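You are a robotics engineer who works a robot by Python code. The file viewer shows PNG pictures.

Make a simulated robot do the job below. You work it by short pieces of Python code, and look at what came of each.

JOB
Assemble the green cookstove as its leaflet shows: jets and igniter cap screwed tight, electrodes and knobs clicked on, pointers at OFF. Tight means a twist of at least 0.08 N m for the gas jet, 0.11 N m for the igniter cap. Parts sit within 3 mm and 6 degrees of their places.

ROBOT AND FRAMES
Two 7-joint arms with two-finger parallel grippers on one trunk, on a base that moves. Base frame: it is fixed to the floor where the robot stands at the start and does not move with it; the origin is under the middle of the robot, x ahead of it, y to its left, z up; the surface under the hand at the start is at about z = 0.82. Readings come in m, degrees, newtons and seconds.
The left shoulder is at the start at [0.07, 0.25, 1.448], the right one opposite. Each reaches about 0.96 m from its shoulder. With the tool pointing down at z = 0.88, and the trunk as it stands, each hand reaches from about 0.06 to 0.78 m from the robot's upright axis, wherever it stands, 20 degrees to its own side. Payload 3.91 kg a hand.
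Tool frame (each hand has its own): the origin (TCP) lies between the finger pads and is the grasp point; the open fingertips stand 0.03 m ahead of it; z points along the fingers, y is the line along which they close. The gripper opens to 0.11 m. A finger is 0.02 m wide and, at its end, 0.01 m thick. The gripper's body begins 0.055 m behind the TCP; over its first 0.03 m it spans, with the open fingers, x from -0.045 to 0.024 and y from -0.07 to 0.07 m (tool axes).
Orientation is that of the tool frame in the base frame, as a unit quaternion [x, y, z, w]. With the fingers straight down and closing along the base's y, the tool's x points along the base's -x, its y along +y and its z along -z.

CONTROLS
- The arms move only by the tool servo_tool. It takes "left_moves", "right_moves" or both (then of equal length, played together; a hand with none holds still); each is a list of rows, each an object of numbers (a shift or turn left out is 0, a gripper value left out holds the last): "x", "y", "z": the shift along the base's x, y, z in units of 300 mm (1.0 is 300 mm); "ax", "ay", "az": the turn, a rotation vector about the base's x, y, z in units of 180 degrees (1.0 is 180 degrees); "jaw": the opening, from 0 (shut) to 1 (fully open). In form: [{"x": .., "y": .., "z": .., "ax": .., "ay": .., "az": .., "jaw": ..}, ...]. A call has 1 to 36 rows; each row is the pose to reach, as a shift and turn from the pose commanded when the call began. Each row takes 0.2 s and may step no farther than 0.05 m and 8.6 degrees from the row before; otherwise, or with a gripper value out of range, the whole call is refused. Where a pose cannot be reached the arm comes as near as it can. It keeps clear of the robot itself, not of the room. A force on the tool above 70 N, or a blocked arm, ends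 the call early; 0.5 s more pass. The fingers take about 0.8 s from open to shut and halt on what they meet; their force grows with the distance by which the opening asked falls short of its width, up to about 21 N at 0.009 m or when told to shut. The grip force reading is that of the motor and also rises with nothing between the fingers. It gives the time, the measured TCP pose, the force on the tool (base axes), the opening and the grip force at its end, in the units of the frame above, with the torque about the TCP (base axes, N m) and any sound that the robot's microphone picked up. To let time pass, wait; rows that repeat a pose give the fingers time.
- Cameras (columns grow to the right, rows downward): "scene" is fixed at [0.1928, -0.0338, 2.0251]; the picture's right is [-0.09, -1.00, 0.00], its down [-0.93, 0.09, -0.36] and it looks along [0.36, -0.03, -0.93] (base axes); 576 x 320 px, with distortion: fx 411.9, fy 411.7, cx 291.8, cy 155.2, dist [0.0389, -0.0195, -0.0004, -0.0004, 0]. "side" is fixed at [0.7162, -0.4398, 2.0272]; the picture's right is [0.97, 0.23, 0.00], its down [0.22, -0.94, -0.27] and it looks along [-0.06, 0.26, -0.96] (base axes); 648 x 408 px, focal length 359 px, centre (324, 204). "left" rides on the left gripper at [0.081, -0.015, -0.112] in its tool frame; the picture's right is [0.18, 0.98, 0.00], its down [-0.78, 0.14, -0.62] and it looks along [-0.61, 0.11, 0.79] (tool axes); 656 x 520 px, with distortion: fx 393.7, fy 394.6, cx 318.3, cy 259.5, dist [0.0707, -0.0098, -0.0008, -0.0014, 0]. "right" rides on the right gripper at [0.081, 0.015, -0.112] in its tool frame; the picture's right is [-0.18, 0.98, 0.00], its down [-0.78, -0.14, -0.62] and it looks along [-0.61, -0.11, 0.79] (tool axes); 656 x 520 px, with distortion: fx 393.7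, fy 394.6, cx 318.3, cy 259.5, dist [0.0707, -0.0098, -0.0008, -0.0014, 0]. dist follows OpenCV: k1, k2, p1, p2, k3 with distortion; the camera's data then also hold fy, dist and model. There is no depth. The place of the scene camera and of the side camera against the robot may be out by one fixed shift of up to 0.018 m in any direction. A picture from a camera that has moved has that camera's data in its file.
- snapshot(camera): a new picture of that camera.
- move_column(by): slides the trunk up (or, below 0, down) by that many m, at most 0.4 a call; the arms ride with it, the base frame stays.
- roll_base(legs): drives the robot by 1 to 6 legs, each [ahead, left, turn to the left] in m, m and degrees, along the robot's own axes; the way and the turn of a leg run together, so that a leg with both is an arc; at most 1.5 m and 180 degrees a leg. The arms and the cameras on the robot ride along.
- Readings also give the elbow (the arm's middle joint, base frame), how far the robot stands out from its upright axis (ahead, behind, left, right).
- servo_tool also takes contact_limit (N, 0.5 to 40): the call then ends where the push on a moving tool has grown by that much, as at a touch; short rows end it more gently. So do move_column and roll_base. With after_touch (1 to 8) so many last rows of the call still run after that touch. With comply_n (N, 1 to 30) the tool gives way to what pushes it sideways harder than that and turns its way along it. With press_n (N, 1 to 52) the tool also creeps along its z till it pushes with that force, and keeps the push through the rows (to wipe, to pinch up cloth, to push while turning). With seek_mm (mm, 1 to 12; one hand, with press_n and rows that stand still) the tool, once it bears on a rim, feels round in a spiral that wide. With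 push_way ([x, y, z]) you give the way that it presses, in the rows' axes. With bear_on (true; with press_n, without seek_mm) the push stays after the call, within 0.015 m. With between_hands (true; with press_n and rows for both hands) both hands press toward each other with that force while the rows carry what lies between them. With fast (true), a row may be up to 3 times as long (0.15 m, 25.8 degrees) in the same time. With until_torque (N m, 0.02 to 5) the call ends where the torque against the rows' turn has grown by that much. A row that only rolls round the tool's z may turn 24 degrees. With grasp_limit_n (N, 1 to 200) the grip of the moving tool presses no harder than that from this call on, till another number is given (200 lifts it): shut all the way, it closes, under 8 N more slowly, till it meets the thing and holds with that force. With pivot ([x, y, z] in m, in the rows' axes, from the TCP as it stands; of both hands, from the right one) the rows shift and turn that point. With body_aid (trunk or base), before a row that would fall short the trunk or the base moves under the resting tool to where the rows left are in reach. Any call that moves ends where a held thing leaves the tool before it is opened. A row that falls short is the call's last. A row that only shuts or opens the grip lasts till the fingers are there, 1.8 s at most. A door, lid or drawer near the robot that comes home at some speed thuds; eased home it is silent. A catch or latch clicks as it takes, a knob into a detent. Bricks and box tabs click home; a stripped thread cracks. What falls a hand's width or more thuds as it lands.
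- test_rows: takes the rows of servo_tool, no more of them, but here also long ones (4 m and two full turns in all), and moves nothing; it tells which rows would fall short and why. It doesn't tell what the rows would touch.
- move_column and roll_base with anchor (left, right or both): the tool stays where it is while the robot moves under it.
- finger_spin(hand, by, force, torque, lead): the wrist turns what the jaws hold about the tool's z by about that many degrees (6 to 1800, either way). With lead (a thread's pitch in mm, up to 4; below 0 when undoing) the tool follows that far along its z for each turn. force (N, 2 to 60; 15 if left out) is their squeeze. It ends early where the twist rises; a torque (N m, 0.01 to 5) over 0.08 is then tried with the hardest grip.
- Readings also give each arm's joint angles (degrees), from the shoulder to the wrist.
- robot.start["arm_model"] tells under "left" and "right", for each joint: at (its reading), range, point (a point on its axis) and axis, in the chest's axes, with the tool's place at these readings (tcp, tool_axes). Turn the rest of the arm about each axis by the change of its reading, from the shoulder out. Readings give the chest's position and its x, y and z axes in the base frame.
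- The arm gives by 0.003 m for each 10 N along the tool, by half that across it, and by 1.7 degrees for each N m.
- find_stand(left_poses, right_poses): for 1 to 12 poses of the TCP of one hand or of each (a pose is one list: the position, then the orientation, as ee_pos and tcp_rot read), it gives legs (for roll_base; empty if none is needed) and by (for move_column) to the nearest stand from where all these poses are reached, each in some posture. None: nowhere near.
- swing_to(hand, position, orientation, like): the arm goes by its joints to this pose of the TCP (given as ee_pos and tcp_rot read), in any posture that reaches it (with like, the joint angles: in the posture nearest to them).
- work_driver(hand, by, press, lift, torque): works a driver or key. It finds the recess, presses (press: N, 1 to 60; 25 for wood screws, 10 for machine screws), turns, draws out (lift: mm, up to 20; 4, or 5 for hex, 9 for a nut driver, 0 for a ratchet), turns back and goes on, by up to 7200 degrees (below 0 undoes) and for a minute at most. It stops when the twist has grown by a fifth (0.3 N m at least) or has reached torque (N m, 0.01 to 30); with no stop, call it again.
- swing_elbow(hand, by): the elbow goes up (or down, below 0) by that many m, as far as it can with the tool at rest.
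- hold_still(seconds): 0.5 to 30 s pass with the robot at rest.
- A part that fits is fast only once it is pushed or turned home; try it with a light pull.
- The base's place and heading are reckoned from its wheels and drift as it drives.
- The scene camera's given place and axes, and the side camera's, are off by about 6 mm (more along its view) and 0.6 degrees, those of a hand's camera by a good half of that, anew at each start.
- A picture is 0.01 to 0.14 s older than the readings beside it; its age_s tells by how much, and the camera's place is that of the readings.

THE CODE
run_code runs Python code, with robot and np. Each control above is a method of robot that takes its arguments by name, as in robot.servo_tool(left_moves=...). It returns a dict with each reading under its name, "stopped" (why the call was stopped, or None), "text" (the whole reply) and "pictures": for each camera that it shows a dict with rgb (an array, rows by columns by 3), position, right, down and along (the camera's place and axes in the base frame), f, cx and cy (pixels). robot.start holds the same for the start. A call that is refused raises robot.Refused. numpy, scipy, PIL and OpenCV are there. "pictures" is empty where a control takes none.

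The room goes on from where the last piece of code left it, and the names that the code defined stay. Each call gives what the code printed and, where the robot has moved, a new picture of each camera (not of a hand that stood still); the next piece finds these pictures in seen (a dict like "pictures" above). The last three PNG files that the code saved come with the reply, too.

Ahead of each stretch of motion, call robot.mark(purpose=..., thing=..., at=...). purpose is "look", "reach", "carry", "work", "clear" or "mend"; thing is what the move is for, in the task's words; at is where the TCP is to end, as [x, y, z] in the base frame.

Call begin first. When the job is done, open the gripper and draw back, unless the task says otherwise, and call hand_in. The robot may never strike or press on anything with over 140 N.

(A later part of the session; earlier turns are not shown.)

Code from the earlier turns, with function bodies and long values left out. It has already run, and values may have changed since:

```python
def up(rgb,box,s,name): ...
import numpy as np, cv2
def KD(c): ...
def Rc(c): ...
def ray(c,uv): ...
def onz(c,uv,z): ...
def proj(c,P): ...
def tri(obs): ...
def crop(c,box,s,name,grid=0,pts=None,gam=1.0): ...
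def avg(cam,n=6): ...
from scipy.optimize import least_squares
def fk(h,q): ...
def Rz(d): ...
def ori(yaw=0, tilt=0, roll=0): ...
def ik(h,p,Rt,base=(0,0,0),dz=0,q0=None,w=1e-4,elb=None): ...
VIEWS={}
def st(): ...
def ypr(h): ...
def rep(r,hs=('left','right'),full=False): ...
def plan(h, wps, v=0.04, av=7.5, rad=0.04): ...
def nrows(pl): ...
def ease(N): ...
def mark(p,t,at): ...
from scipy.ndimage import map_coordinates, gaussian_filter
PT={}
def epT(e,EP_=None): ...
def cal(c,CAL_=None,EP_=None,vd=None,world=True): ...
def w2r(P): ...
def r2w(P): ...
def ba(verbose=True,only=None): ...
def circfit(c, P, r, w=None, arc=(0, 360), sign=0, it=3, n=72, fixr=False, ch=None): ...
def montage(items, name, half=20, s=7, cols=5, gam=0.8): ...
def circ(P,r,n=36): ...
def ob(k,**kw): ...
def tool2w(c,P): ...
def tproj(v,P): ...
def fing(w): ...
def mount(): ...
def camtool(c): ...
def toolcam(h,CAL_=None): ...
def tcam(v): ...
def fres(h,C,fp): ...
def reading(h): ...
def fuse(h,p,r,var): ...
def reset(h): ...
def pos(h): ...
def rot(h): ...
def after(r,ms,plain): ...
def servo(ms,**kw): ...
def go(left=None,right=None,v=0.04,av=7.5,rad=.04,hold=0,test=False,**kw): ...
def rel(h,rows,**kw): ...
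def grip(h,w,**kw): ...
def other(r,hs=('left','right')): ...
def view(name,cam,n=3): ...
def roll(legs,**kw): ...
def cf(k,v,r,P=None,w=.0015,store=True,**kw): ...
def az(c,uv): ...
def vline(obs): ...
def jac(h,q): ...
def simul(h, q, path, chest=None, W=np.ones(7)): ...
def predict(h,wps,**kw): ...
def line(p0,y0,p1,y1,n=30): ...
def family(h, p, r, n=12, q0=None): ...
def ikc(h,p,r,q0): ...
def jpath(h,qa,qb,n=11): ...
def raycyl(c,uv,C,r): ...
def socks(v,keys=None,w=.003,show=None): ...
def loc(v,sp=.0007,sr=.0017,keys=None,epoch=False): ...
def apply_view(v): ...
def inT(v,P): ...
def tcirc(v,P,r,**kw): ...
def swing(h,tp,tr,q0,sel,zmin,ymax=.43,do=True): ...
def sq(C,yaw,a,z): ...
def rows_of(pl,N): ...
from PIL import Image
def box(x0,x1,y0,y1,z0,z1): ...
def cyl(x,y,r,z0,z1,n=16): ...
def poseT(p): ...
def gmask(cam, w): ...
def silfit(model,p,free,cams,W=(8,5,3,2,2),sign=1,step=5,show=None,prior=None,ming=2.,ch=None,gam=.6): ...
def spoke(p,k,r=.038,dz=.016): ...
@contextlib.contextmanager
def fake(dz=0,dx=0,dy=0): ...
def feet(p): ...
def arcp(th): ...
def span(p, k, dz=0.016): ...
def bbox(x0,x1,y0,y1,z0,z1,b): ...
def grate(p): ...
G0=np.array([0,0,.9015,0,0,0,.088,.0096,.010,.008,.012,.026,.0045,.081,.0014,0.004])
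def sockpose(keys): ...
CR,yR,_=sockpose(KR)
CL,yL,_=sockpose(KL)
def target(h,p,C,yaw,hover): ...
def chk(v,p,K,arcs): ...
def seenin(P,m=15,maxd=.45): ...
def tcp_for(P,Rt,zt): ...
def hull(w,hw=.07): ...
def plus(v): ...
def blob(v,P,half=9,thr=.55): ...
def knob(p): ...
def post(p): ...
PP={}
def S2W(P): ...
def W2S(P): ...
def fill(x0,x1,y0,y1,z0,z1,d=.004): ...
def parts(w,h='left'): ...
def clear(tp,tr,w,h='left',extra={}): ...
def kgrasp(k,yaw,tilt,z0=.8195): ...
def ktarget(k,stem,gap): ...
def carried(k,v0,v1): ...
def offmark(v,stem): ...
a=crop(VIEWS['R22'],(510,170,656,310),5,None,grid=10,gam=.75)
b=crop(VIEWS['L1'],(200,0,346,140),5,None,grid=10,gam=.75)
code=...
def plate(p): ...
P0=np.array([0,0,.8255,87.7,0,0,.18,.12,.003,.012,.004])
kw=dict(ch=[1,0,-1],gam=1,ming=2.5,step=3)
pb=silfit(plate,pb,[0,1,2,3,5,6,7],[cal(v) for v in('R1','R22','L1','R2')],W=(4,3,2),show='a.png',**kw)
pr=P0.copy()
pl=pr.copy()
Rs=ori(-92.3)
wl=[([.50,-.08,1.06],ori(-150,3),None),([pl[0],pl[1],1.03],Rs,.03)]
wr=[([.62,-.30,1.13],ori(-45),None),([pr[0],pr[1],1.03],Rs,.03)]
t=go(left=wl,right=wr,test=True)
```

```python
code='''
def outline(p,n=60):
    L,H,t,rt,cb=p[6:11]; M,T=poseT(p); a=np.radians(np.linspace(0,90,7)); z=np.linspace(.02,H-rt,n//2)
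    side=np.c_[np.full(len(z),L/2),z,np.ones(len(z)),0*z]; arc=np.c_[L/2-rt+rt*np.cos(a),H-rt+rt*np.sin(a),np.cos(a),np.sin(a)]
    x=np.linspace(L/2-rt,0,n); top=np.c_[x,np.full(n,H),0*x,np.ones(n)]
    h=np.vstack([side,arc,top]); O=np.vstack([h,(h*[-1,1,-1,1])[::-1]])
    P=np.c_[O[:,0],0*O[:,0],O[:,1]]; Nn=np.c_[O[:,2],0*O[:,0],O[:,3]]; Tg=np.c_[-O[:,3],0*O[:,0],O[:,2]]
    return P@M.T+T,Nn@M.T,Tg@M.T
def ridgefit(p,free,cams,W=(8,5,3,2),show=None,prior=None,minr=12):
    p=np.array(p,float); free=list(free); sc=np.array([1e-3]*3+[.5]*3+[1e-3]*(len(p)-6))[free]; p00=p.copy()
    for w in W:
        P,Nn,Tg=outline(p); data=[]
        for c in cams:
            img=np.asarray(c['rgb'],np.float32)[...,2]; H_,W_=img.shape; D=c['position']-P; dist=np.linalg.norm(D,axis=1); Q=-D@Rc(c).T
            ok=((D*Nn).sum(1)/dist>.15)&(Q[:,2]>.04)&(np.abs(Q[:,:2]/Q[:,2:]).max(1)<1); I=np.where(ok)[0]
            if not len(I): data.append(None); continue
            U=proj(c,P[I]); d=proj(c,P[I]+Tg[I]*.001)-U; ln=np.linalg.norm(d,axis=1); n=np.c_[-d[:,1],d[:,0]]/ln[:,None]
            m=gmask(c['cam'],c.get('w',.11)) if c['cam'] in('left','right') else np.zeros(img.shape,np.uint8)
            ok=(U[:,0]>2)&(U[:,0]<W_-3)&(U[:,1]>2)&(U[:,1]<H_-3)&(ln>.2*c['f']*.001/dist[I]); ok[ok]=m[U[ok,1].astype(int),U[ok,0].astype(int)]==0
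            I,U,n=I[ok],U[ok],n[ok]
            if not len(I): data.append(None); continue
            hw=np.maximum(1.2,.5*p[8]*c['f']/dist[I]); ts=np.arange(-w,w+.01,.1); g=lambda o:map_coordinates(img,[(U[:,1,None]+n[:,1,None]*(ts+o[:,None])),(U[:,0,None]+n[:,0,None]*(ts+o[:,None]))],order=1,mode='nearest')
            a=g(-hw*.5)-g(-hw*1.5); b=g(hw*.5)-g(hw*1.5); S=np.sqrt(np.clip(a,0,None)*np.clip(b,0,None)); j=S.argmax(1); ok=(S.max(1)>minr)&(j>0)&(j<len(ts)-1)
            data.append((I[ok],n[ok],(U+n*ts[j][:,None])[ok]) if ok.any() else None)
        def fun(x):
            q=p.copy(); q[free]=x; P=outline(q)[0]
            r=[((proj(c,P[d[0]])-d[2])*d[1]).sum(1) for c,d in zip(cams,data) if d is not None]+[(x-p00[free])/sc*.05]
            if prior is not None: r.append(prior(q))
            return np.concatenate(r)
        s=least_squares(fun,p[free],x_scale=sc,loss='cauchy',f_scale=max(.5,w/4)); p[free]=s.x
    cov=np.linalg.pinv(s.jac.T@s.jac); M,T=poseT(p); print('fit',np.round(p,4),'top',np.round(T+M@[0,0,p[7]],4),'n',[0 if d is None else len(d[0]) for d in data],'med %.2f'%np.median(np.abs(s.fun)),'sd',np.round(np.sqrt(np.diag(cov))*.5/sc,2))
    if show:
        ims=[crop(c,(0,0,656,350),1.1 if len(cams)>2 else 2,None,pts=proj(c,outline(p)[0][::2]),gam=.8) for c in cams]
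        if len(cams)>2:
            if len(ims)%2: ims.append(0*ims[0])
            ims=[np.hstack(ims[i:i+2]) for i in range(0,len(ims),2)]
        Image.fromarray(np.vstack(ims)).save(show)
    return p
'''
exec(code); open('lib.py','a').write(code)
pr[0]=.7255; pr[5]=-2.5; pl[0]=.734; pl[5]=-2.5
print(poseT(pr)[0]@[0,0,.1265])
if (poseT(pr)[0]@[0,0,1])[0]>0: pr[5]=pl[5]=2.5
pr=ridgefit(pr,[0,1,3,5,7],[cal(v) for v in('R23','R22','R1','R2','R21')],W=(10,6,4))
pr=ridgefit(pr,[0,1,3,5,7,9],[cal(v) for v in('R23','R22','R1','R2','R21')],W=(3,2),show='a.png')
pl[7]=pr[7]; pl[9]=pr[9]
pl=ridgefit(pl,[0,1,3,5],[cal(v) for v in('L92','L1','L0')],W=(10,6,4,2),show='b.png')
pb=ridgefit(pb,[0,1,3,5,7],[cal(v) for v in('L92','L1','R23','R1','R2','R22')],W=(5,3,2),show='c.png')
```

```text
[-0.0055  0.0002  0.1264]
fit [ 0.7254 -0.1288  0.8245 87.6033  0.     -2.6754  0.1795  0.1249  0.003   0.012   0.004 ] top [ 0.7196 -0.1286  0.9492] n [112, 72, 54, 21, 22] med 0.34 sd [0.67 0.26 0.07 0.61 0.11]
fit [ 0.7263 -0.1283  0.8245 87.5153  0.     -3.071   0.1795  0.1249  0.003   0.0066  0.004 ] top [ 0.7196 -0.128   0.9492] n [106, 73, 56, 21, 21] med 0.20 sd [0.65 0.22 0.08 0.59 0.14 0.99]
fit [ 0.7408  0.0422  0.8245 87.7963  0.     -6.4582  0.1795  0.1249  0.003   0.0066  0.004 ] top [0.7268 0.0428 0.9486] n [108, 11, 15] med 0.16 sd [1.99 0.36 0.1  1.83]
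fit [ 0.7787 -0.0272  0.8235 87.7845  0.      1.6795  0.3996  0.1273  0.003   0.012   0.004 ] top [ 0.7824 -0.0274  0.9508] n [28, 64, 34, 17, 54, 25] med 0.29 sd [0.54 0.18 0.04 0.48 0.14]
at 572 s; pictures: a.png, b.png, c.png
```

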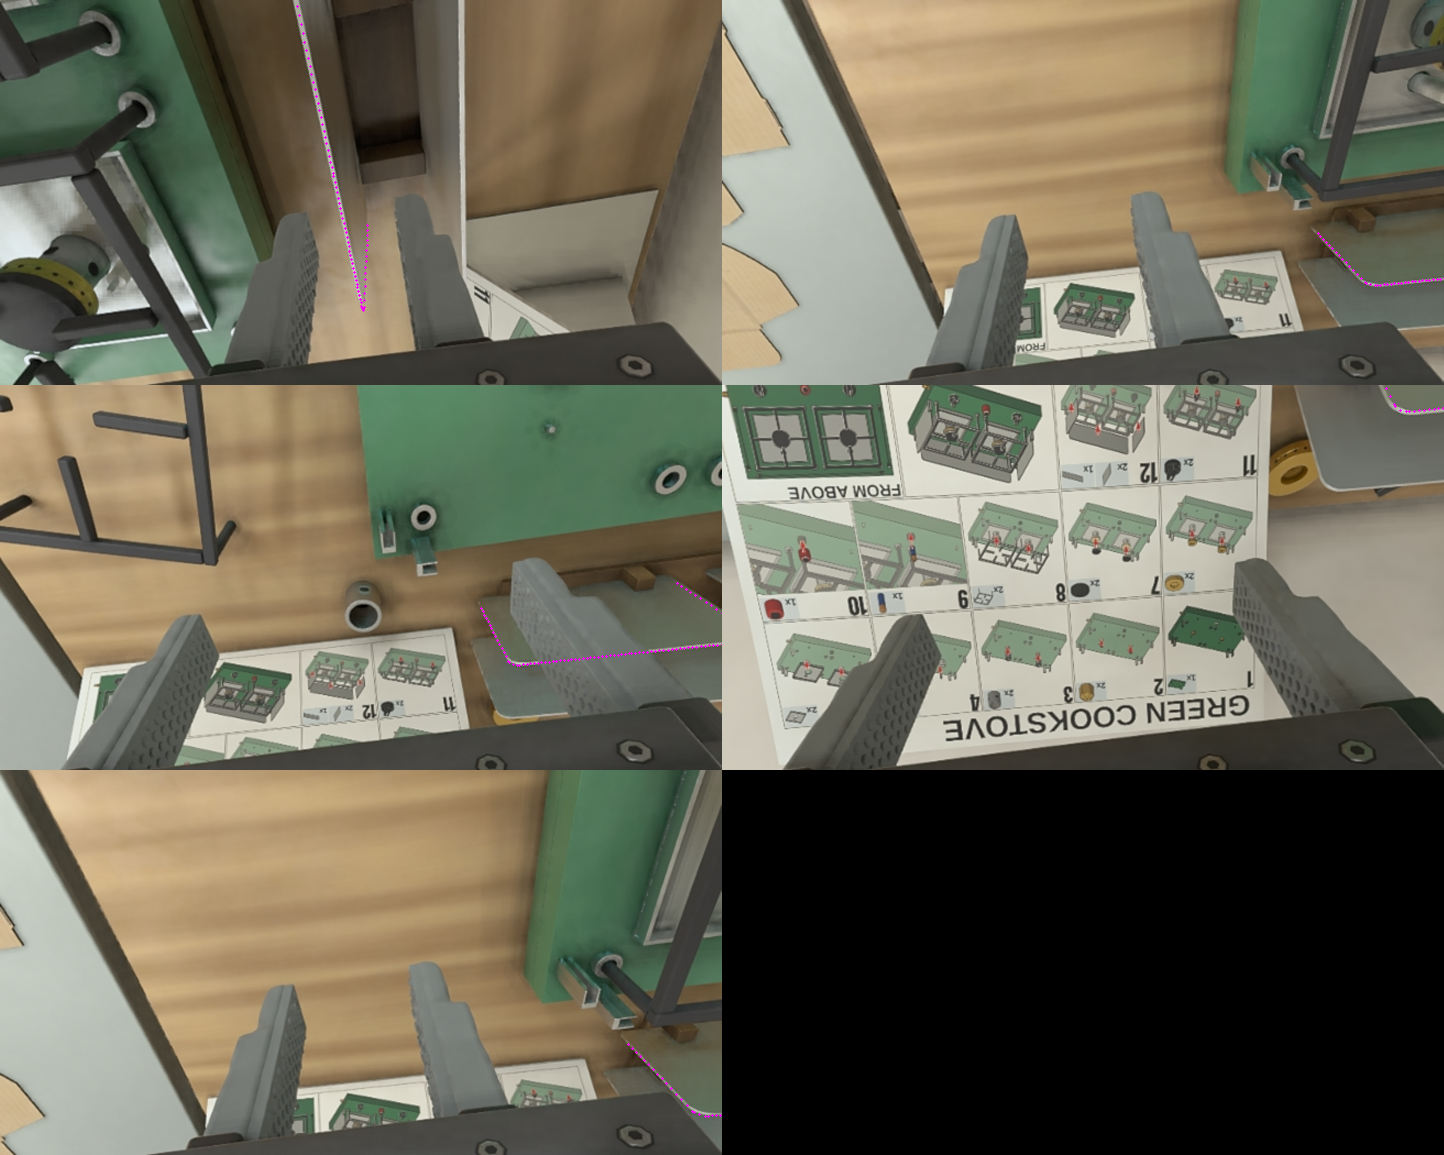

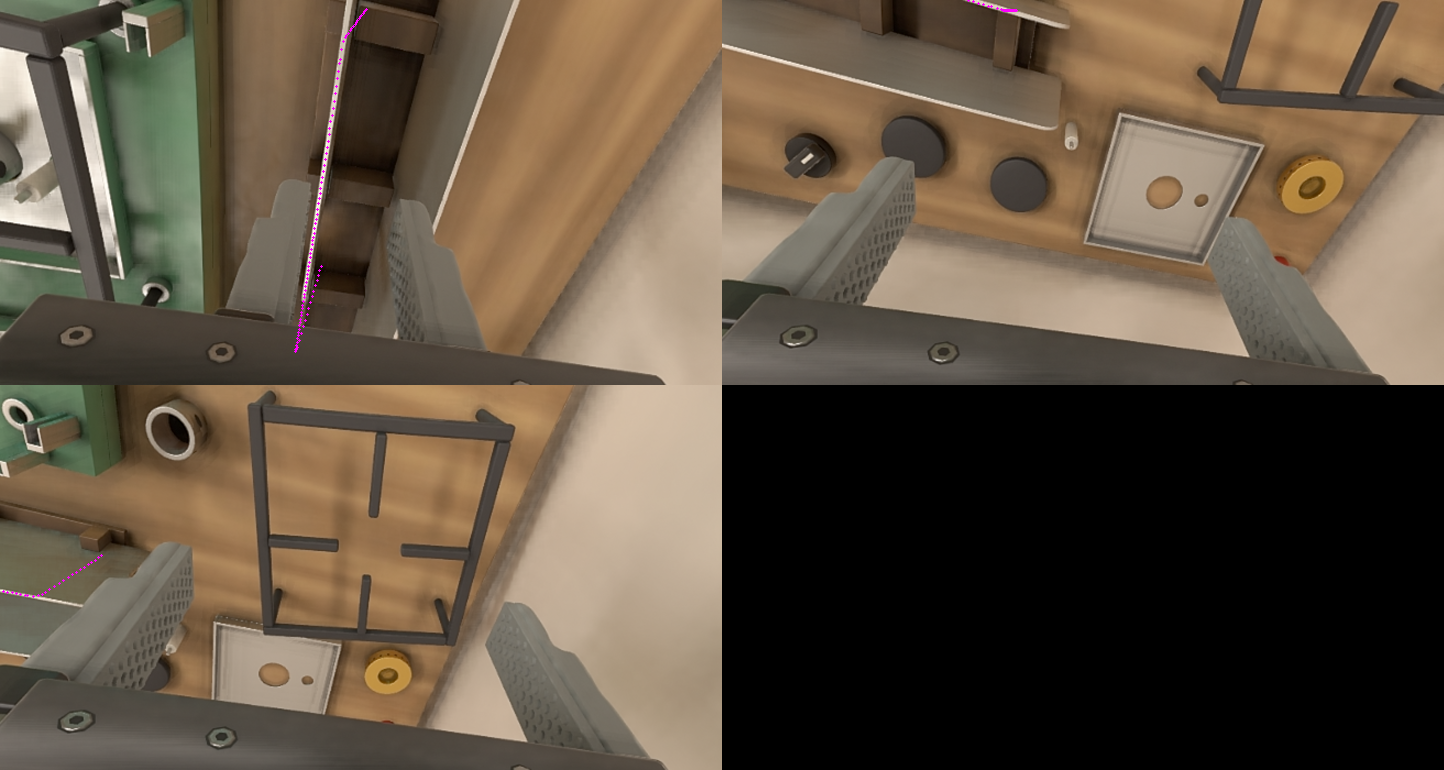

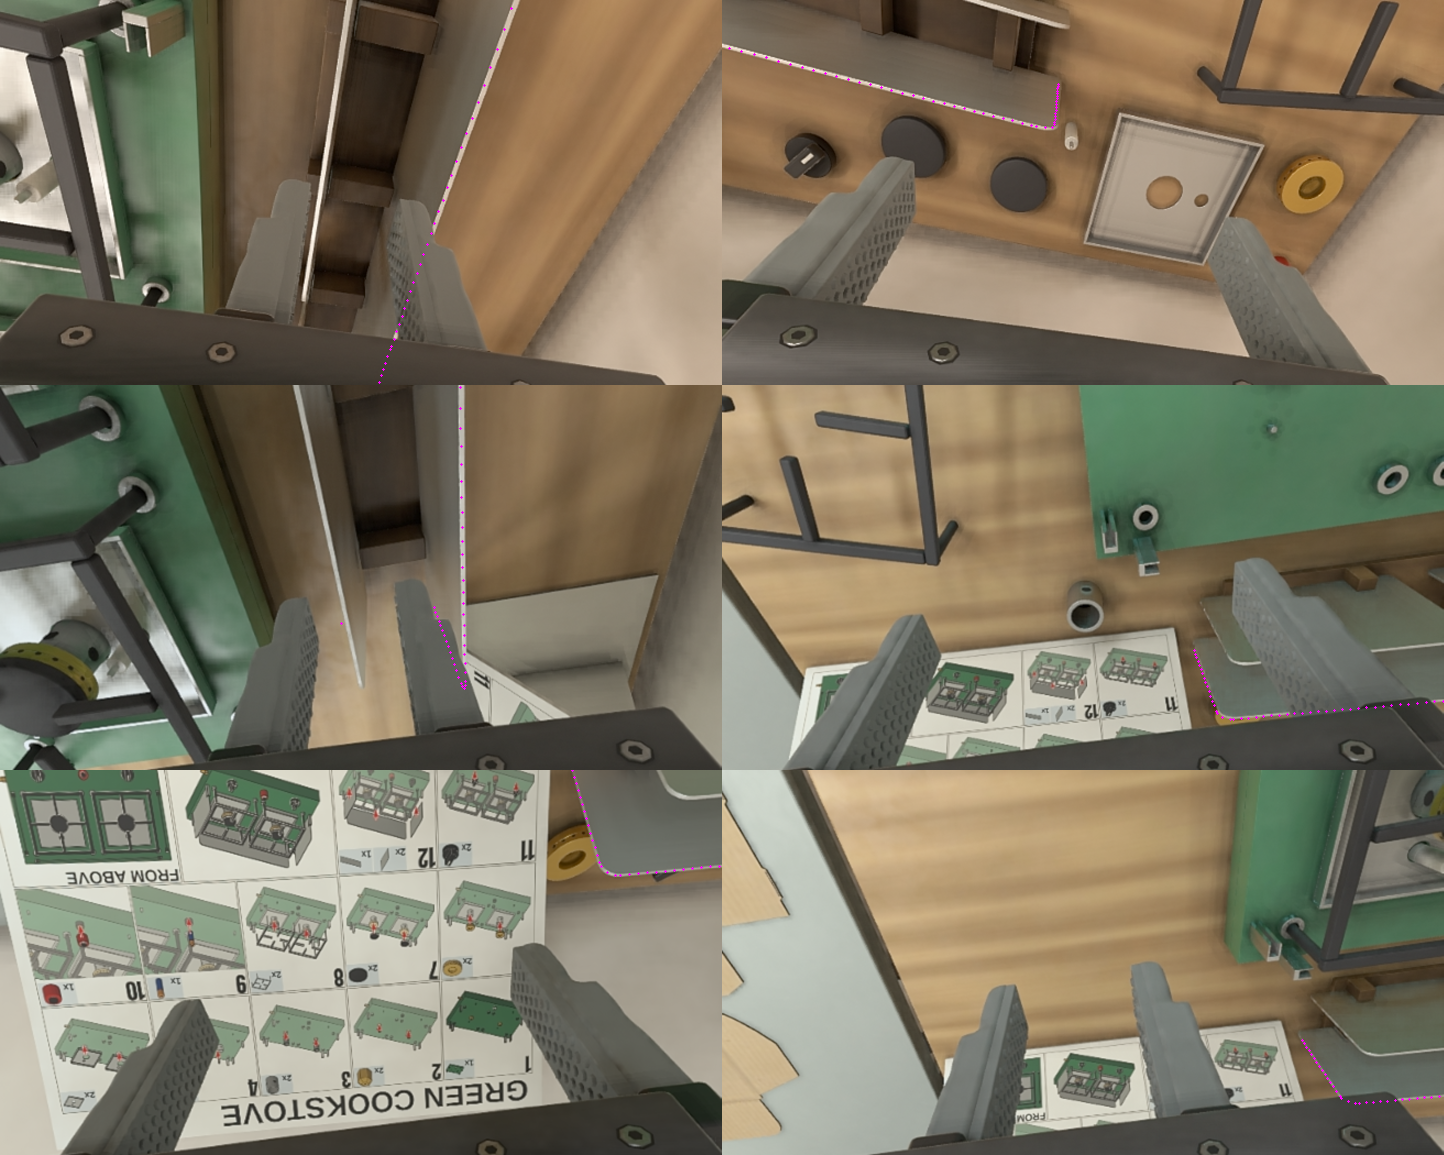

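```python
pr[9]=.010; pr=ridgefit(pr,[0,1,3,5,7],[cal(v) for v in('R23','R22','R1','R2','R21')],W=(3,2))
pl=pr.copy(); pl[0]+=.0086; pl[1]=.0858
pl=ridgefit(pl,[0,3],[cal(v) for v in('L92','L1','L0')],W=(4,2))
pb[9]=.010; pb=ridgefit(pb,[0,1,3,5,6,7],[cal(v) for v in('L92','L1','R23','R1','R2','R22')],W=(3,2))
def corner(p,s,z): M,T=poseT(p); return T+M@[s*p[6]/2,0,z]
its=[]
for nm,p,v,s,z in(('r',pr,'R23',-1,.122),('r',pr,'R23',-1,.002),('r',pr,'R1',1,.002),('r',pr,'R1',-1,.002),('l',pl,'L92',-1,.122),('l',pl,'L1',1,.122),('l',pl,'R1',-1,.002),('l',pl,'R18',-1,.002),('b',pb,'L1',1,.122),('b',pb,'L1',1,.002),('b',pb,'R22',-1,.002),('l',pl,'L65',1,.002)):
    c=cal(v); its.append((nm+v,v,proj(c,corner(p,s,z)),proj(c,plate(p)[0])))
montage(its,'a.png',half=18,s=9,cols=4,gam=.7)
```

```text
fit [ 0.7264 -0.1282  0.8245 87.5288  0.     -3.1224  0.1795  0.1249  0.003   0.01    0.004 ] top [ 0.7196 -0.1279  0.9493] n [110, 72, 58, 16, 21] med 0.20 sd [0.58 0.19 0.08 0.52 0.14]
fit [ 0.7351  0.0858  0.8245 87.9556  0.     -3.1224  0.1795  0.1249  0.003   0.01    0.004 ] top [0.7283 0.086  0.9493] n [107, 38, 29] med 0.31 sd [0.04 0.1 ]
fit [ 0.7789 -0.0265  0.8235 87.794   0.      1.5924  0.4008  0.1273  0.003   0.01    0.004 ] top [ 0.7824 -0.0267  0.9508] n [27, 64, 33, 15, 55, 24] med 0.26 sd [0.6  0.21 0.04 0.54 0.45 0.15]
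at 572 s; pictures: a.png
```

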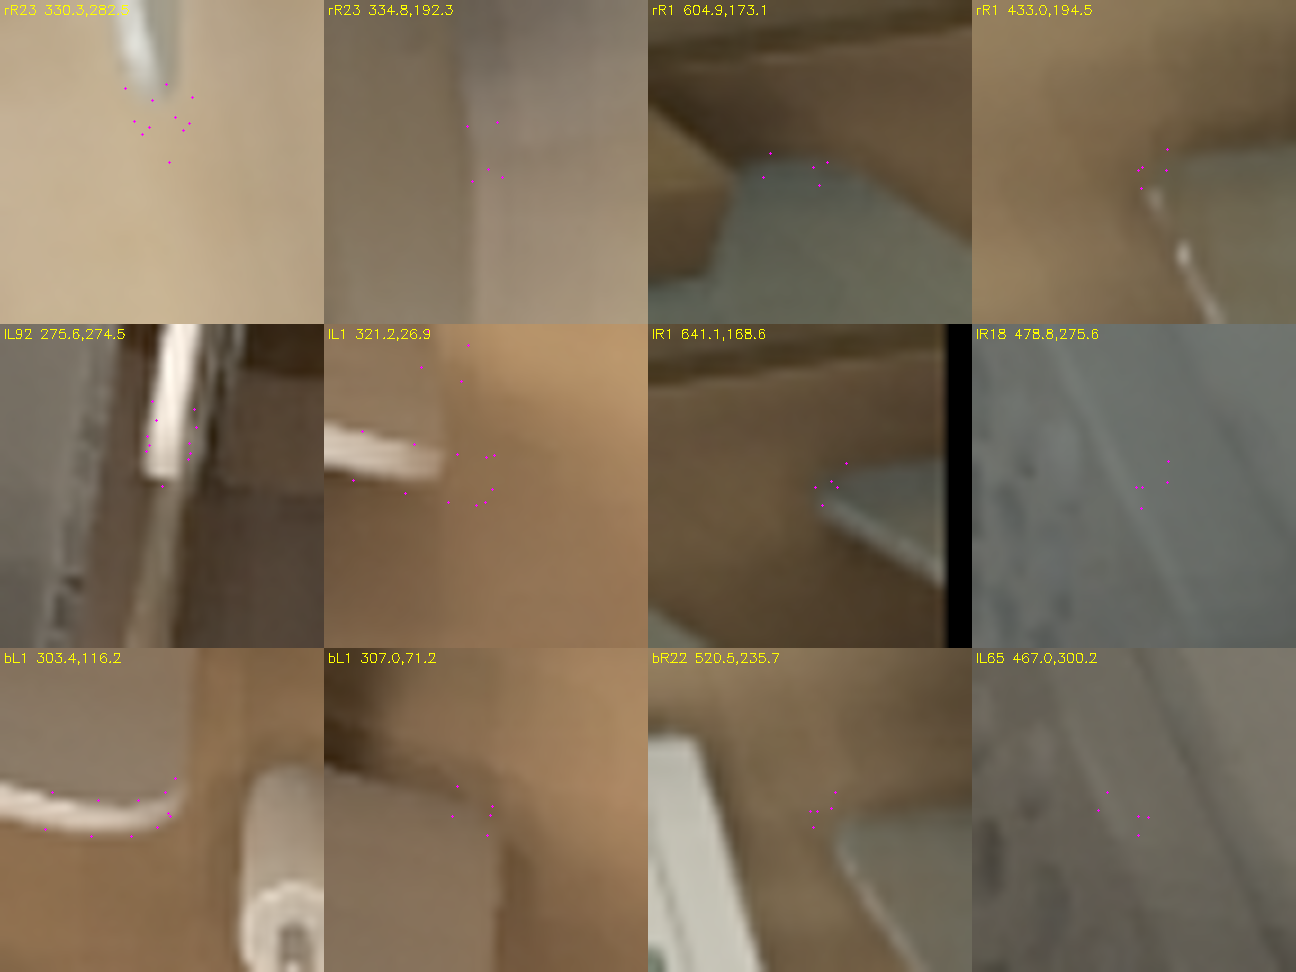

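```python
def rebase(p,zb):
    M,T=poseT(p); q=p.copy(); d=(zb-p[2]); q[:3]=T+M@[0,0,d]; q[7]-=d; return q
kw=dict(ch=[1,0,-1],gam=1,ming=2.5,step=2)
def keep(p0,wt=1):
    M,T=poseT(p0); top0=T+M@[0,0,p0[7]]
    def f(q):
        M,T=poseT(q); d=T+M@[0,0,q[7]]-top0; return np.array([(d[0]-d[1]*.04)/.0001,d[2]/.0001])*wt
    return f
for v in(['R1'],['R22'],['R21'],['R23'],['R1','R22','R21','R23']):
    q=rebase(pr,.828); print(v); q=silfit(plate,q,[0,1,2,7] if len(v)==1 else [0,1,2,5,6,7,9,10],[cal(x) for x in v],W=(4,3,2),prior=keep(pr),show='a.png' if len(v)>1 else None,**kw)
q=rebase(pb,.828); q=silfit(plate,q,[0,1,2,5,6,7,9,10],[cal(x) for x in('R1','R22','R2','L1')],W=(4,3,2),prior=keep(pb),**kw)
c=cal('S1')
for p in(pr,pl,pb):
    q=silfit(plate,rebase(p,.828),[1,6],[c],W=(2,1.5),step=1,ch=[1,0,-1],gam=1,ming=2.5)
```

```text
['R1']
fit [ 0.7243 -0.129   0.8296 87.5288  0.     -3.1224  0.1795  0.1198  0.003   0.01    0.004 ] n 75 med 0.12 sd [0.32 0.29 0.6  0.61]
['R22']
fit [ 0.7261 -0.1301  0.8285 87.5288  0.     -3.1224  0.1795  0.1209  0.003   0.01    0.004 ] n 38 med 0.01 sd [ 0.97 25.04  0.61  0.61]
['R21']
fit [ 0.7262 -0.1282  0.8271 87.5288  0.     -3.1224  0.1795  0.1224  0.003   0.01    0.004 ] n 8 med 0.00 sd [ 0.99 24.98  0.68  0.69]
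['R23']
fit [ 0.727  -0.1176  0.8281 87.5288  0.     -3.1224  0.1795  0.1213  0.003   0.01    0.004 ] n 173 med 0.02 sd [ 0.96  0.74 17.65 17.68]
['R1', 'R22', 'R21', 'R23']
fit [ 0.7224 -0.1296  0.8337 87.5288  0.     -1.5887  0.1786  0.1111  0.003   0.0108  0.0043] n 287 med 0.16 sd [0.21 0.21 0.4  0.22 0.31 0.46 0.85 1.24]
fit [ 0.7784 -0.0262  0.8301 87.794   0.      1.673   0.4018  0.1208  0.003   0.0108  0.0315] n 222 med 0.25 sd [0.36 0.12 0.81 0.37 0.26 0.8  0.64 1.11]
fit [ 0.7262 -0.0807  0.828  87.5288  0.     -3.1224  0.2712  0.1214  0.003   0.01    0.004 ] n 45 med 0.14 sd [10.3  20.29]
fit [ 0.7349  0.1137  0.828  87.9556  0.     -3.1224  0.1165  0.1214  0.003   0.01    0.004 ] n 30 med 0.12 sd [16.71 33.97]
fit [ 0.779  -0.0244  0.828  87.794   0.      1.5924  0.3985  0.1228  0.003   0.01    0.004 ] n 168 med 0.30 sd [0.33 0.66]
at 572 s; pictures: a.png
```

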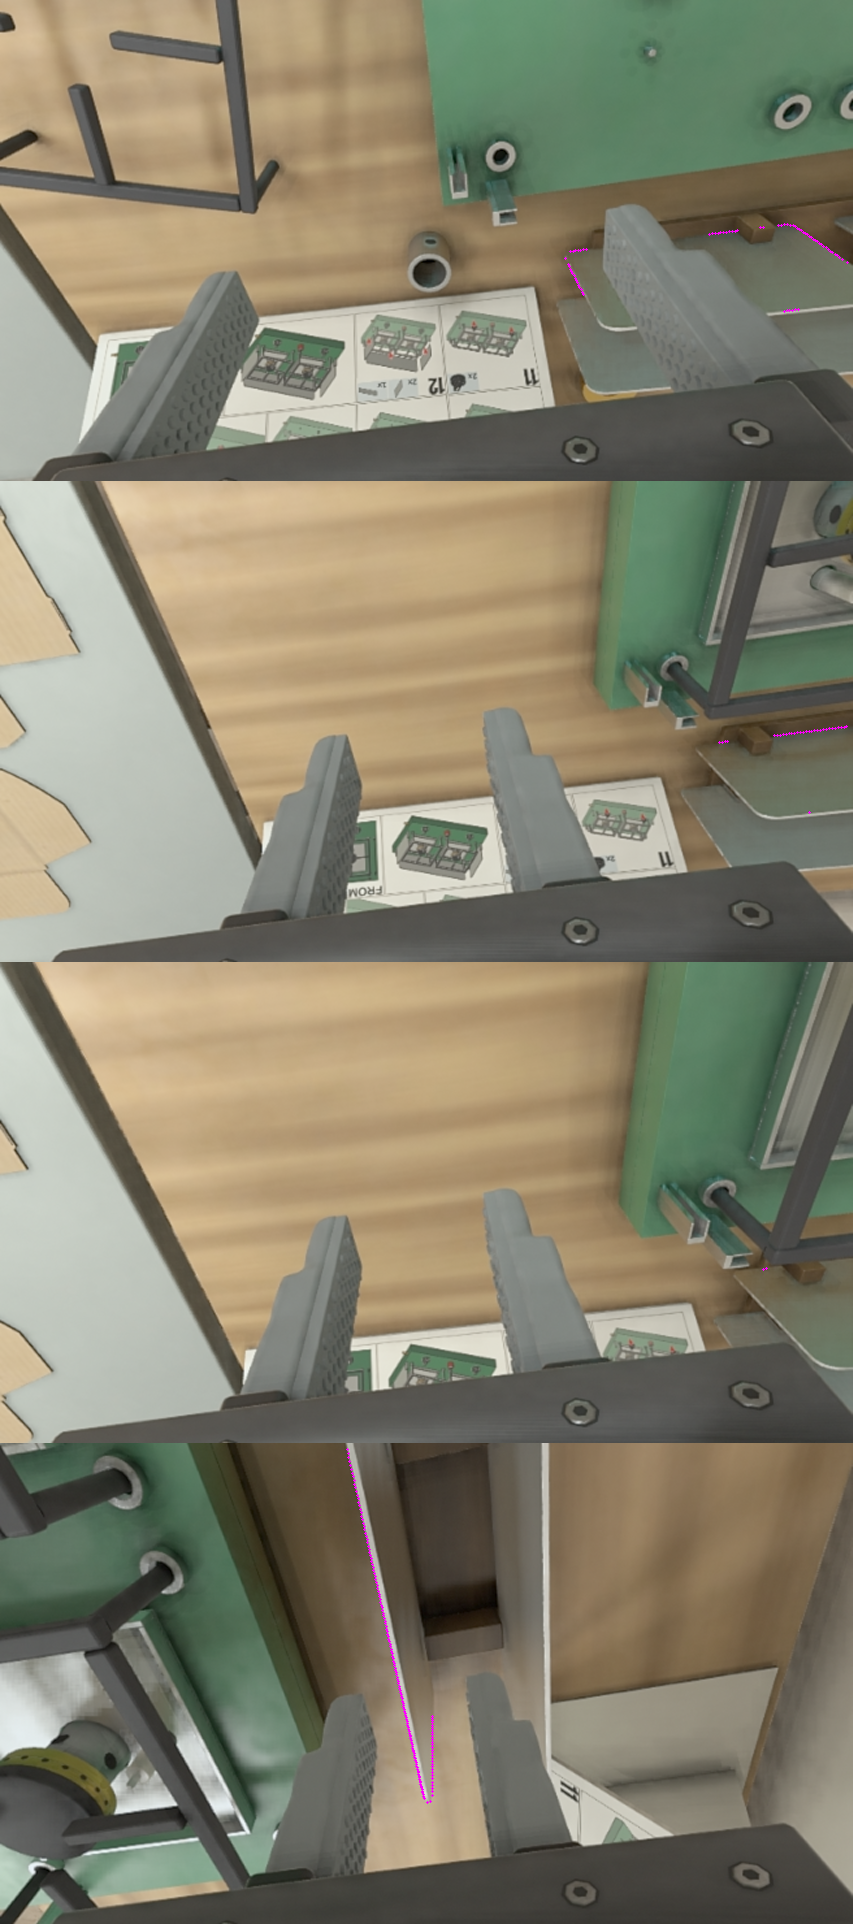

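```python
gr=np.array([.7245,-.1282,.9445]); gl=np.array([.7330,.0817,.9445])
go(left=[(gl+[0,0,.045],Rs,None),(gl,None,None)],right=[(gr+[0,0,.045],Rs,None),(gr,None,None)],v=.018,rad=.01,hold=1)
view('L93','left'); view('R24','right')
r=servo({'left':[dict(jaw=0.)],'right':[dict(jaw=0.)]})
view('L94','left'); view('R25','right')
```

```text
t 573.9 stopped: None {"left joints allow a turn about the tool's z of": [130.0, -250.0], "right joints allow a turn about the tool's z of": [210.0, -150.0]}
  left p [0.7317, 0.0819, 0.9442] ypr [-92.3   0.2  -0. ] F [-0.3, 0.5, 0.0] T [0.0, -0.03, 0.0] w 0.0303 gf 0.0 elb [0.42  0.283 1.192] q [ 30  32 -50  83  43 -84 -57]
  right p [0.7238, -0.1257, 0.9432] ypr [-92.3   0.1  -0.1] F [-0.3, -0.4, -0.9] T [0.0, 0.01, 0.01] w 0.0298 gf 0.0 elb [ 0.577 -0.439  1.274] q [  58    6  -97   68 -117   70  -19]
    est [0.7324 0.0818 0.9444]
    est [ 0.7242 -0.127   0.9439]
   view L93 cam-derived [0.7323 0.0807 0.945 ] est [0.7323 0.0814 0.9446]
   view R24 cam-derived [ 0.7243 -0.1255  0.943 ] est [ 0.7242 -0.1265  0.9436]
t 574.5 stopped: None {"left joints allow a turn about the tool's z of": [130.0, -250.0], "right joints allow a turn about the tool's z of": [210.0, -150.0]}
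  left p [0.7327, 0.0827, 0.9451] ypr [-92.3   0.2   0. ] F [-0.4, 0.4, 0.5] T [-0.02, -0.04, 0.02] w 0.0019 gf 20.9 elb [0.42  0.283 1.192] q [ 30  32 -50  84  43 -84 -57]
    {'left_mean force': [-0.04, 0.03, -0.32]}
  right p [0.725, -0.1268, 0.9425] ypr [-92.3   0.1  -0.1] F [0.3, -0.2, -0.6] T [0.04, -0.01, -0.01] w 0.0019 gf 21.1 elb [ 0.576 -0.44   1.274] q [  58    6  -97   68 -117   70  -19]
    {'right_mean force': [0.33, -0.02, 0.1]}
    est [0.7324 0.0818 0.9447]
    est [ 0.7244 -0.1266  0.9433]
   view L94 cam-derived [0.7338 0.0817 0.9448] est [0.7327 0.0817 0.9447]
   view R25 cam-derived [ 0.7239 -0.1253  0.9429] est [ 0.7243 -0.1263  0.9432]
at 575 s; pictures: scene, right, left, side
```

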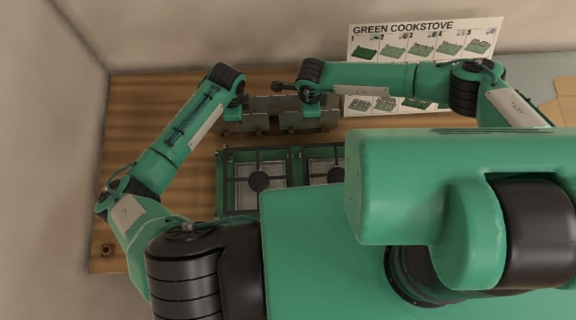

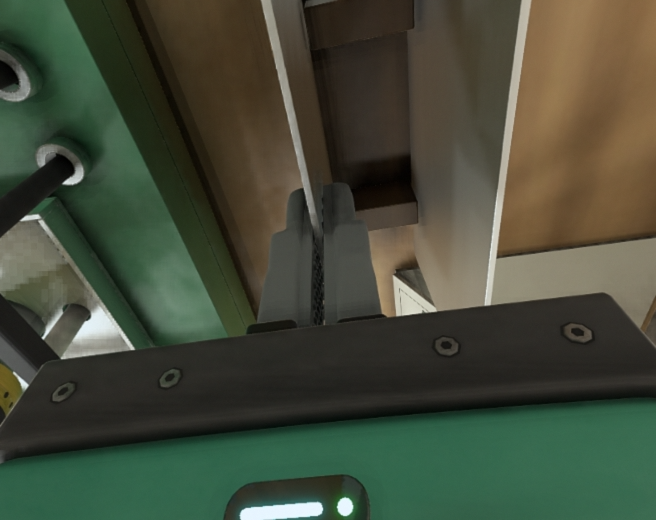

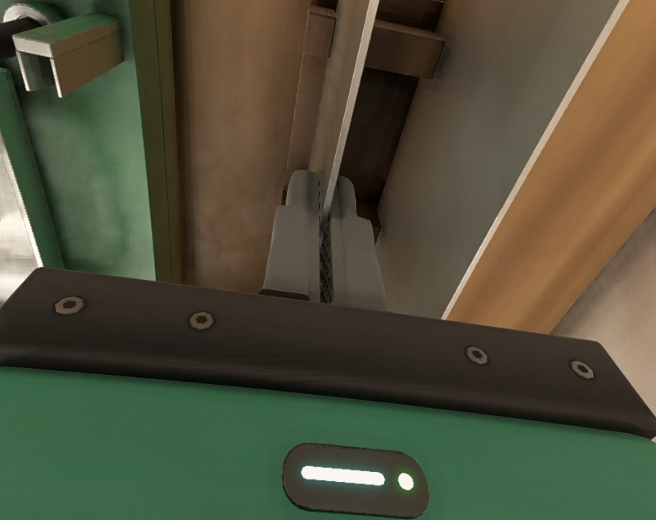

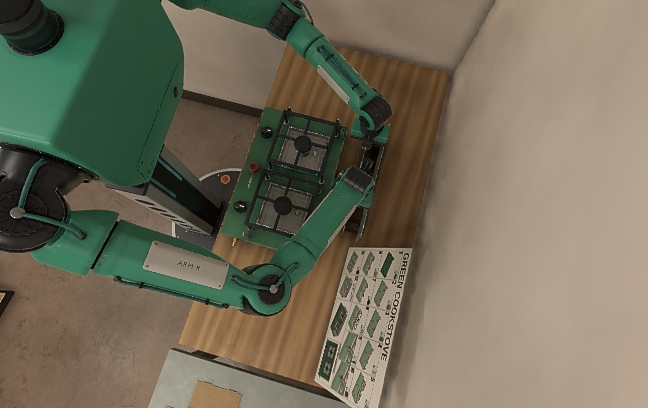

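```python
for v in('R24','R25'):
    c=cal(v); print(v,[np.round(circfit(c,PT[k],.0095,w=.003,arc=arc,sign=-1,fixr=True)[0]-PT[k],4)[:2] for k,arc in(('sBM1',(-60,120)),('sBM2',(-60,120)))],VIEWS[v]['tp'])
PP['BLb']=np.array([*S2W([.1103,.2007,.9295]),-92.3,0,0,.012,.0095,.0038,.001])
for v in('L92','L93','L94'):
    q=silfit(post,PP['BLb'],[0,1],[cal(v)],W=(5,3,2),sign=-1,step=1.5,gam=1,ming=8,ch=[.5,0,.5]); print(v,q[:2]-PP['BLb'][:2],VIEWS[v]['tp'])
R0_=ori(-2.3); zt=.9295+.1145+.007
tl=S2W([0,.224,zt]); trr=S2W([-.0024,-.224,zt])
pL,pR=pos('left'),pos('right')
wl=[(pL+[0,0,.06],None,None),([pL[0],pL[1],1.10],None,None),([tl[0],tl[1],1.10],R0_,None),(tl,None,None)]
wr=[(pR+[0,0,.06],None,None),([pR[0],pR[1],1.10],None,None),([trr[0],trr[1],1.10],R0_,None),(trr,None,None)]
o=predict('left',wl,rad=.02); print(np.round(o[::5],2)); o2=predict('right',wr,rad=.02); t=go(left=wl,right=wr,test=True,rad=.02)
```

```text
R24 [array([ 0.0005, -0.0001]), array([0.0007, 0.0002])] [ 0.7242 -0.1265  0.9436]
R25 [array([-0.0006,  0.0001]), array([-0.0004,  0.0004])] [ 0.7243 -0.1263  0.9432]
fit [  0.6459   0.1208   0.9295 -92.3      0.       0.       0.012    0.0095   0.0038   0.001 ] n 103 med 0.19 sd [0.03 0.06]
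L92 [ 0.0011 -0.0006] [0.7401 0.0863 1.0287]
fit [  0.646    0.1212   0.9295 -92.3      0.       0.       0.012    0.0095   0.0038   0.001 ] n 152 med 0.22 sd [0.02 0.03]
L93 [ 0.0013 -0.0002] [0.7323 0.0814 0.9446]
fit [  0.6465   0.1216   0.9295 -92.3      0.       0.       0.012    0.0095   0.0038   0.001 ] n 152 med 0.27 sd [0.02 0.03]
L94 [0.0017 0.0002] [0.7327 0.0817 0.9447]
pred q [  -6.   44.  -18.  125.   39. -100.   34.] elbow [0.231 0.355 1.192] max y 0.360 min z 1.192 err 0.0000
[[  29.98   31.75  -49.47   82.45   42.86  -83.43  -57.14    0.43    0.28    1.19    0.  ]
 [  30.89   33.15  -48.61   86.51   44.11  -87.    -55.81    0.43    0.29    1.2     0.  ]
 [  32.05   34.37  -47.63   90.29   45.57  -90.65  -54.51    0.43    0.3     1.21    0.  ]
 [  34.2    35.82  -46.02   95.27   48.1   -96.16  -52.65    0.44    0.31    1.22    0.  ]
 [  34.81   37.49  -43.28  100.98   50.35 -101.52  -46.28    0.44    0.32    1.23    0.  ]
 [  16.86   42.97  -29.98  117.94   47.46 -105.4    -0.14    0.34    0.35    1.21    0.  ]
 [  -2.58   44.38  -15.77  129.15   43.42 -105.81   35.7     0.25    0.36    1.2     0.  ]
 [  -4.53   44.2   -16.65  127.43   41.34 -102.64   34.68    0.24    0.36    1.2     0.  ]]
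pred q [  69.   38. -113.  126. -126.   73.  -80.] elbow [ 0.543 -0.647  1.363] max y -0.437 min z 1.271 err 0.0000
19 every row is in reach
at 575 s; pictures: scene, side
```

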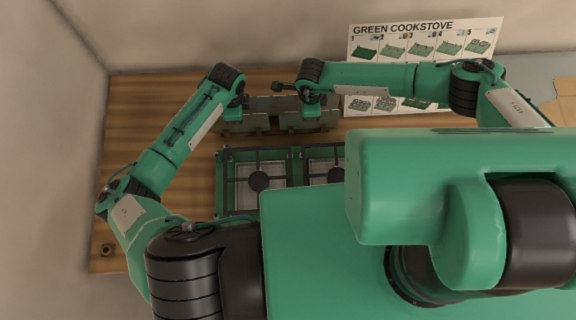

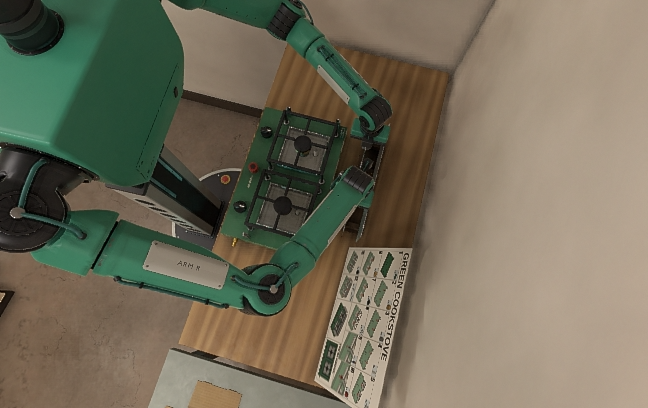

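```python
zt=.9295+.1145+.009
tl=S2W([0,.224,zt]); trr=S2W([-.0018,-.224,zt])
wl=[(pL+[0,0,.06],None,None),([pL[0],pL[1],1.102],None,None),([tl[0],tl[1],1.102],R0_,None),(tl,None,None)]
wr=[(pR+[0,0,.06],None,None),([pR[0],pR[1],1.102],None,None),([trr[0],trr[1],1.102],R0_,None),(trr,None,None)]
mark('carry','side shield',trr-[0,0,.058])
go(left=wl,right=wr,rad=.018,v=.03,av=7,hold=2)
view('L95','left'); view('R26','right'); print(tl,trr)
```

```text
t 579.5 stopped: None {"left joints allow a turn about the tool's z of": [230.0, -160.0], "right joints allow a turn about the tool's z of": [300.0, -110.0]}
  left p [0.5322, 0.1491, 1.0545] ypr [-2.4  0.3 -0.1] F [0.6, 0.0, -1.5] T [0.0, -0.02, 0.01] w 0.0019 gf 21.1 elb [0.249 0.389 1.232] q [ -1  51 -26 126  44 -94  40]
    {'left_mean force': [-0.01, 0.05, -1.13]}
  right p [0.5154, -0.3001, 1.0524] ypr [-2.4 -0.  -0.1] F [-0.1, -0.2, -1.3] T [0.0, -0.02, 0.0] w 0.0019 gf 20.8 elb [ 0.544 -0.648  1.367] q [  70   38 -114  126 -126   73  -80]
    {'right_mean force': [0.26, 0.23, -1.02]}
    est [0.5322 0.1491 1.0545]
    est [ 0.5154 -0.3     1.0525]
   view L95 cam-derived [0.533  0.1493 1.0537] est [0.5326 0.1492 1.0541]
   view R26 cam-derived [ 0.5155 -0.3009  1.0528] est [ 0.5154 -0.3004  1.0526]
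[0.5355 0.1491 1.053 ] [ 0.5157 -0.2985  1.053 ]
at 580 s; pictures: scene, right, left, side
```

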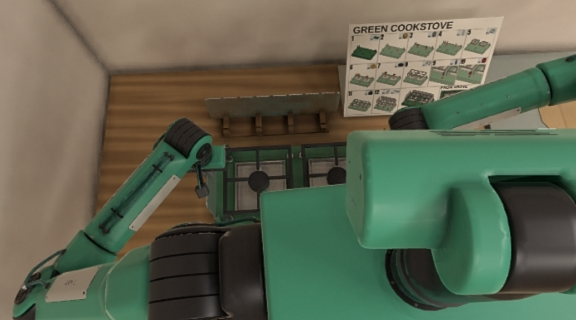

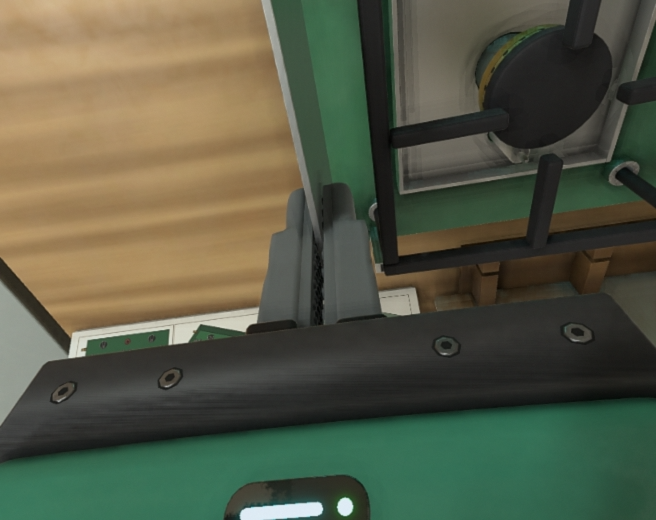

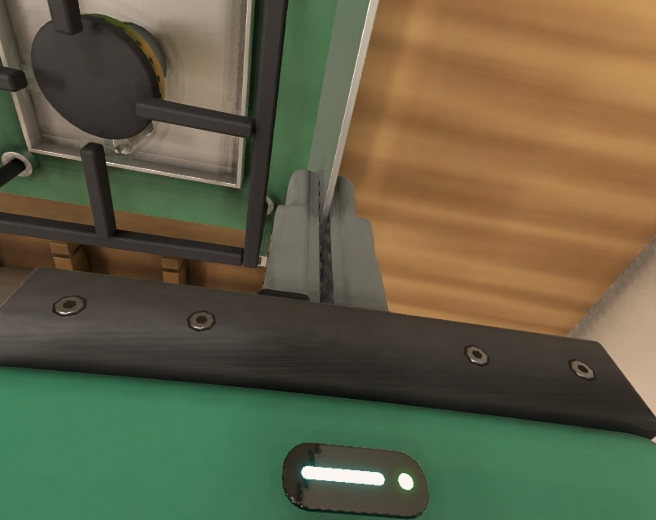

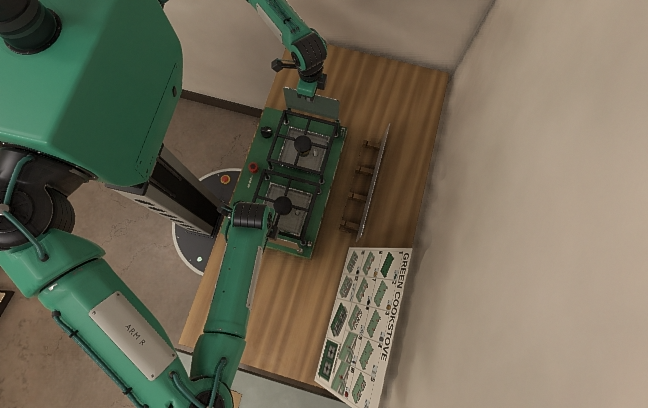

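```python
def hoff(v,k,arc):
    c=cal(v); P_,r_,e,E=circfit(c,PT[k],.0095,w=.003,arc=arc,sign=-1,fixr=True); d=P_-PT[k]; print(v,k,d,'e %.5f'%e); return d
dl=hoff('L95','sBM2',(20,260)); dr=hoff('R26','sBM1',(100,340))
g=G0.copy(); g[:4]=[CL[0],CL[1],.962,yL]; silfit(grate,g,[0,1,2,3],[cal('L95')],W=(5,3,2))
g=G0.copy(); g[:4]=[CR[0],CR[1],.962,yR]; silfit(grate,g,[0,1,2,3],[cal('R26')],W=(5,3,2))
print('left need',tl-(pos('left')-dl),'right need',trr-(pos('right')-dr))
c=cal(view('D4','side')); q=pl.copy(); q[:6]=[*pos('left')[:2],pos('left')[2]-.1145,-2.3,0,0]; q[7]=.12
crop(c,(270,75,360,145),12,'a.png',pts=proj(c,np.vstack([plate(q)[0],S2W([[-.091,.224,.9295],[.091,.224,.9295]])])),gam=.7)
```

```text
L95 sBM2 [-0.001   0.0003  0.    ] e 0.00005
R26 sBM1 [ 0.0008 -0.0015  0.    ] e 0.00008
fit [ 0.5299  0.0326  0.9618 -2.348   0.      0.      0.088   0.0096  0.01    0.008   0.012   0.026   0.0045  0.081   0.0014  0.004 ] n 258 med 0.21 sd [0.08 0.04 0.12 0.06]
fit [ 0.5233 -0.1823  0.9612 -2.4368  0.      0.      0.088   0.0096  0.01    0.008   0.012   0.026   0.0045  0.081   0.0014  0.004 ] n 282 med 0.20 sd [0.08 0.03 0.11 0.05]
left need [ 0.0018  0.0002 -0.0011] right need [0.001  0.0005 0.0004]
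at 580 s; pictures: a.png
```

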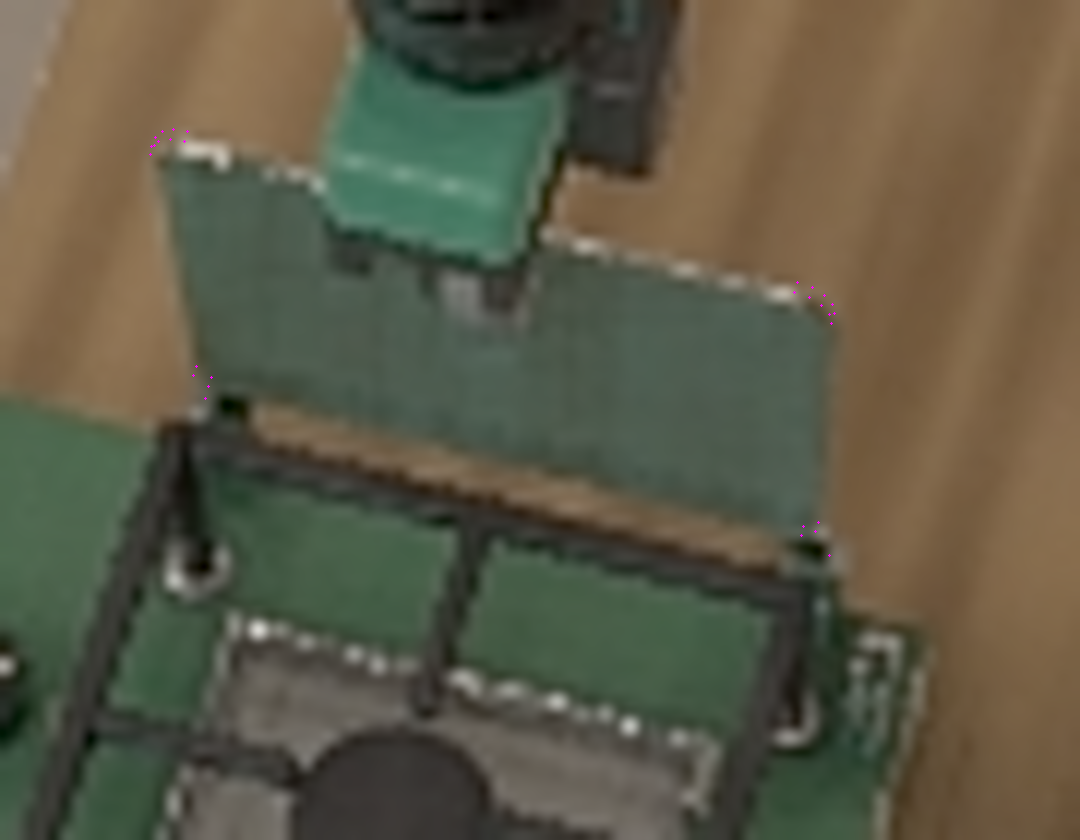

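```python
zs=[-.001,-.004,-.007,-.009,-.011,-.013,-.016,-.02,-.025,-.03,-.035,-.04,-.045,-.05,-.053,-.055,-.057,-.059,-.061,-.063]
zl,zr=pos('left')[2],pos('right')[2]
mk=lambda d:[dict(x=d[0]/.3,y=d[1]/.3,z=z/.3) for z in zs]
r=servo({'left':mk((.0012,.0001)),'right':mk((.0008,.0004))},contact_limit=3)
print('down',zl-pos('left')[2],zr-pos('right')[2])
```

```text
t 583.7 stopped: stopped in row 19 (left hand): the force on the tool changed by as much as was asked; the commanded pose now lies on the row's line, as far along as the tool got {"left joints allow a turn about the tool's z of": [230.0, -190.0], "right joints allow a turn about the tool's z of": [300.0, -110.0]}
  left p [0.5349, 0.1481, 0.9973] ypr [-2.4  0.1  0.1] F [-0.2, 0.6, -0.8] T [0.1, -0.02, 0.03] w 0.0019 gf 21.3 elb [0.247 0.376 1.215] q [ -2  49 -30 119  39 -88  38]
  right p [0.5168, -0.2979, 0.998] ypr [-2.4 -0.  -0.1] F [-0.4, 0.1, -0.7] T [0.07, 0.02, 0.02] w 0.0019 gf 21.5 elb [ 0.538 -0.637  1.336] q [  64   36 -116  120 -131   68  -81]
    est [0.5349 0.1481 0.9973]
    est [ 0.5168 -0.2979  0.998 ]
down 0.05678755533347879 0.05464256550089375
at 584 s; pictures: scene, right, left, side
```

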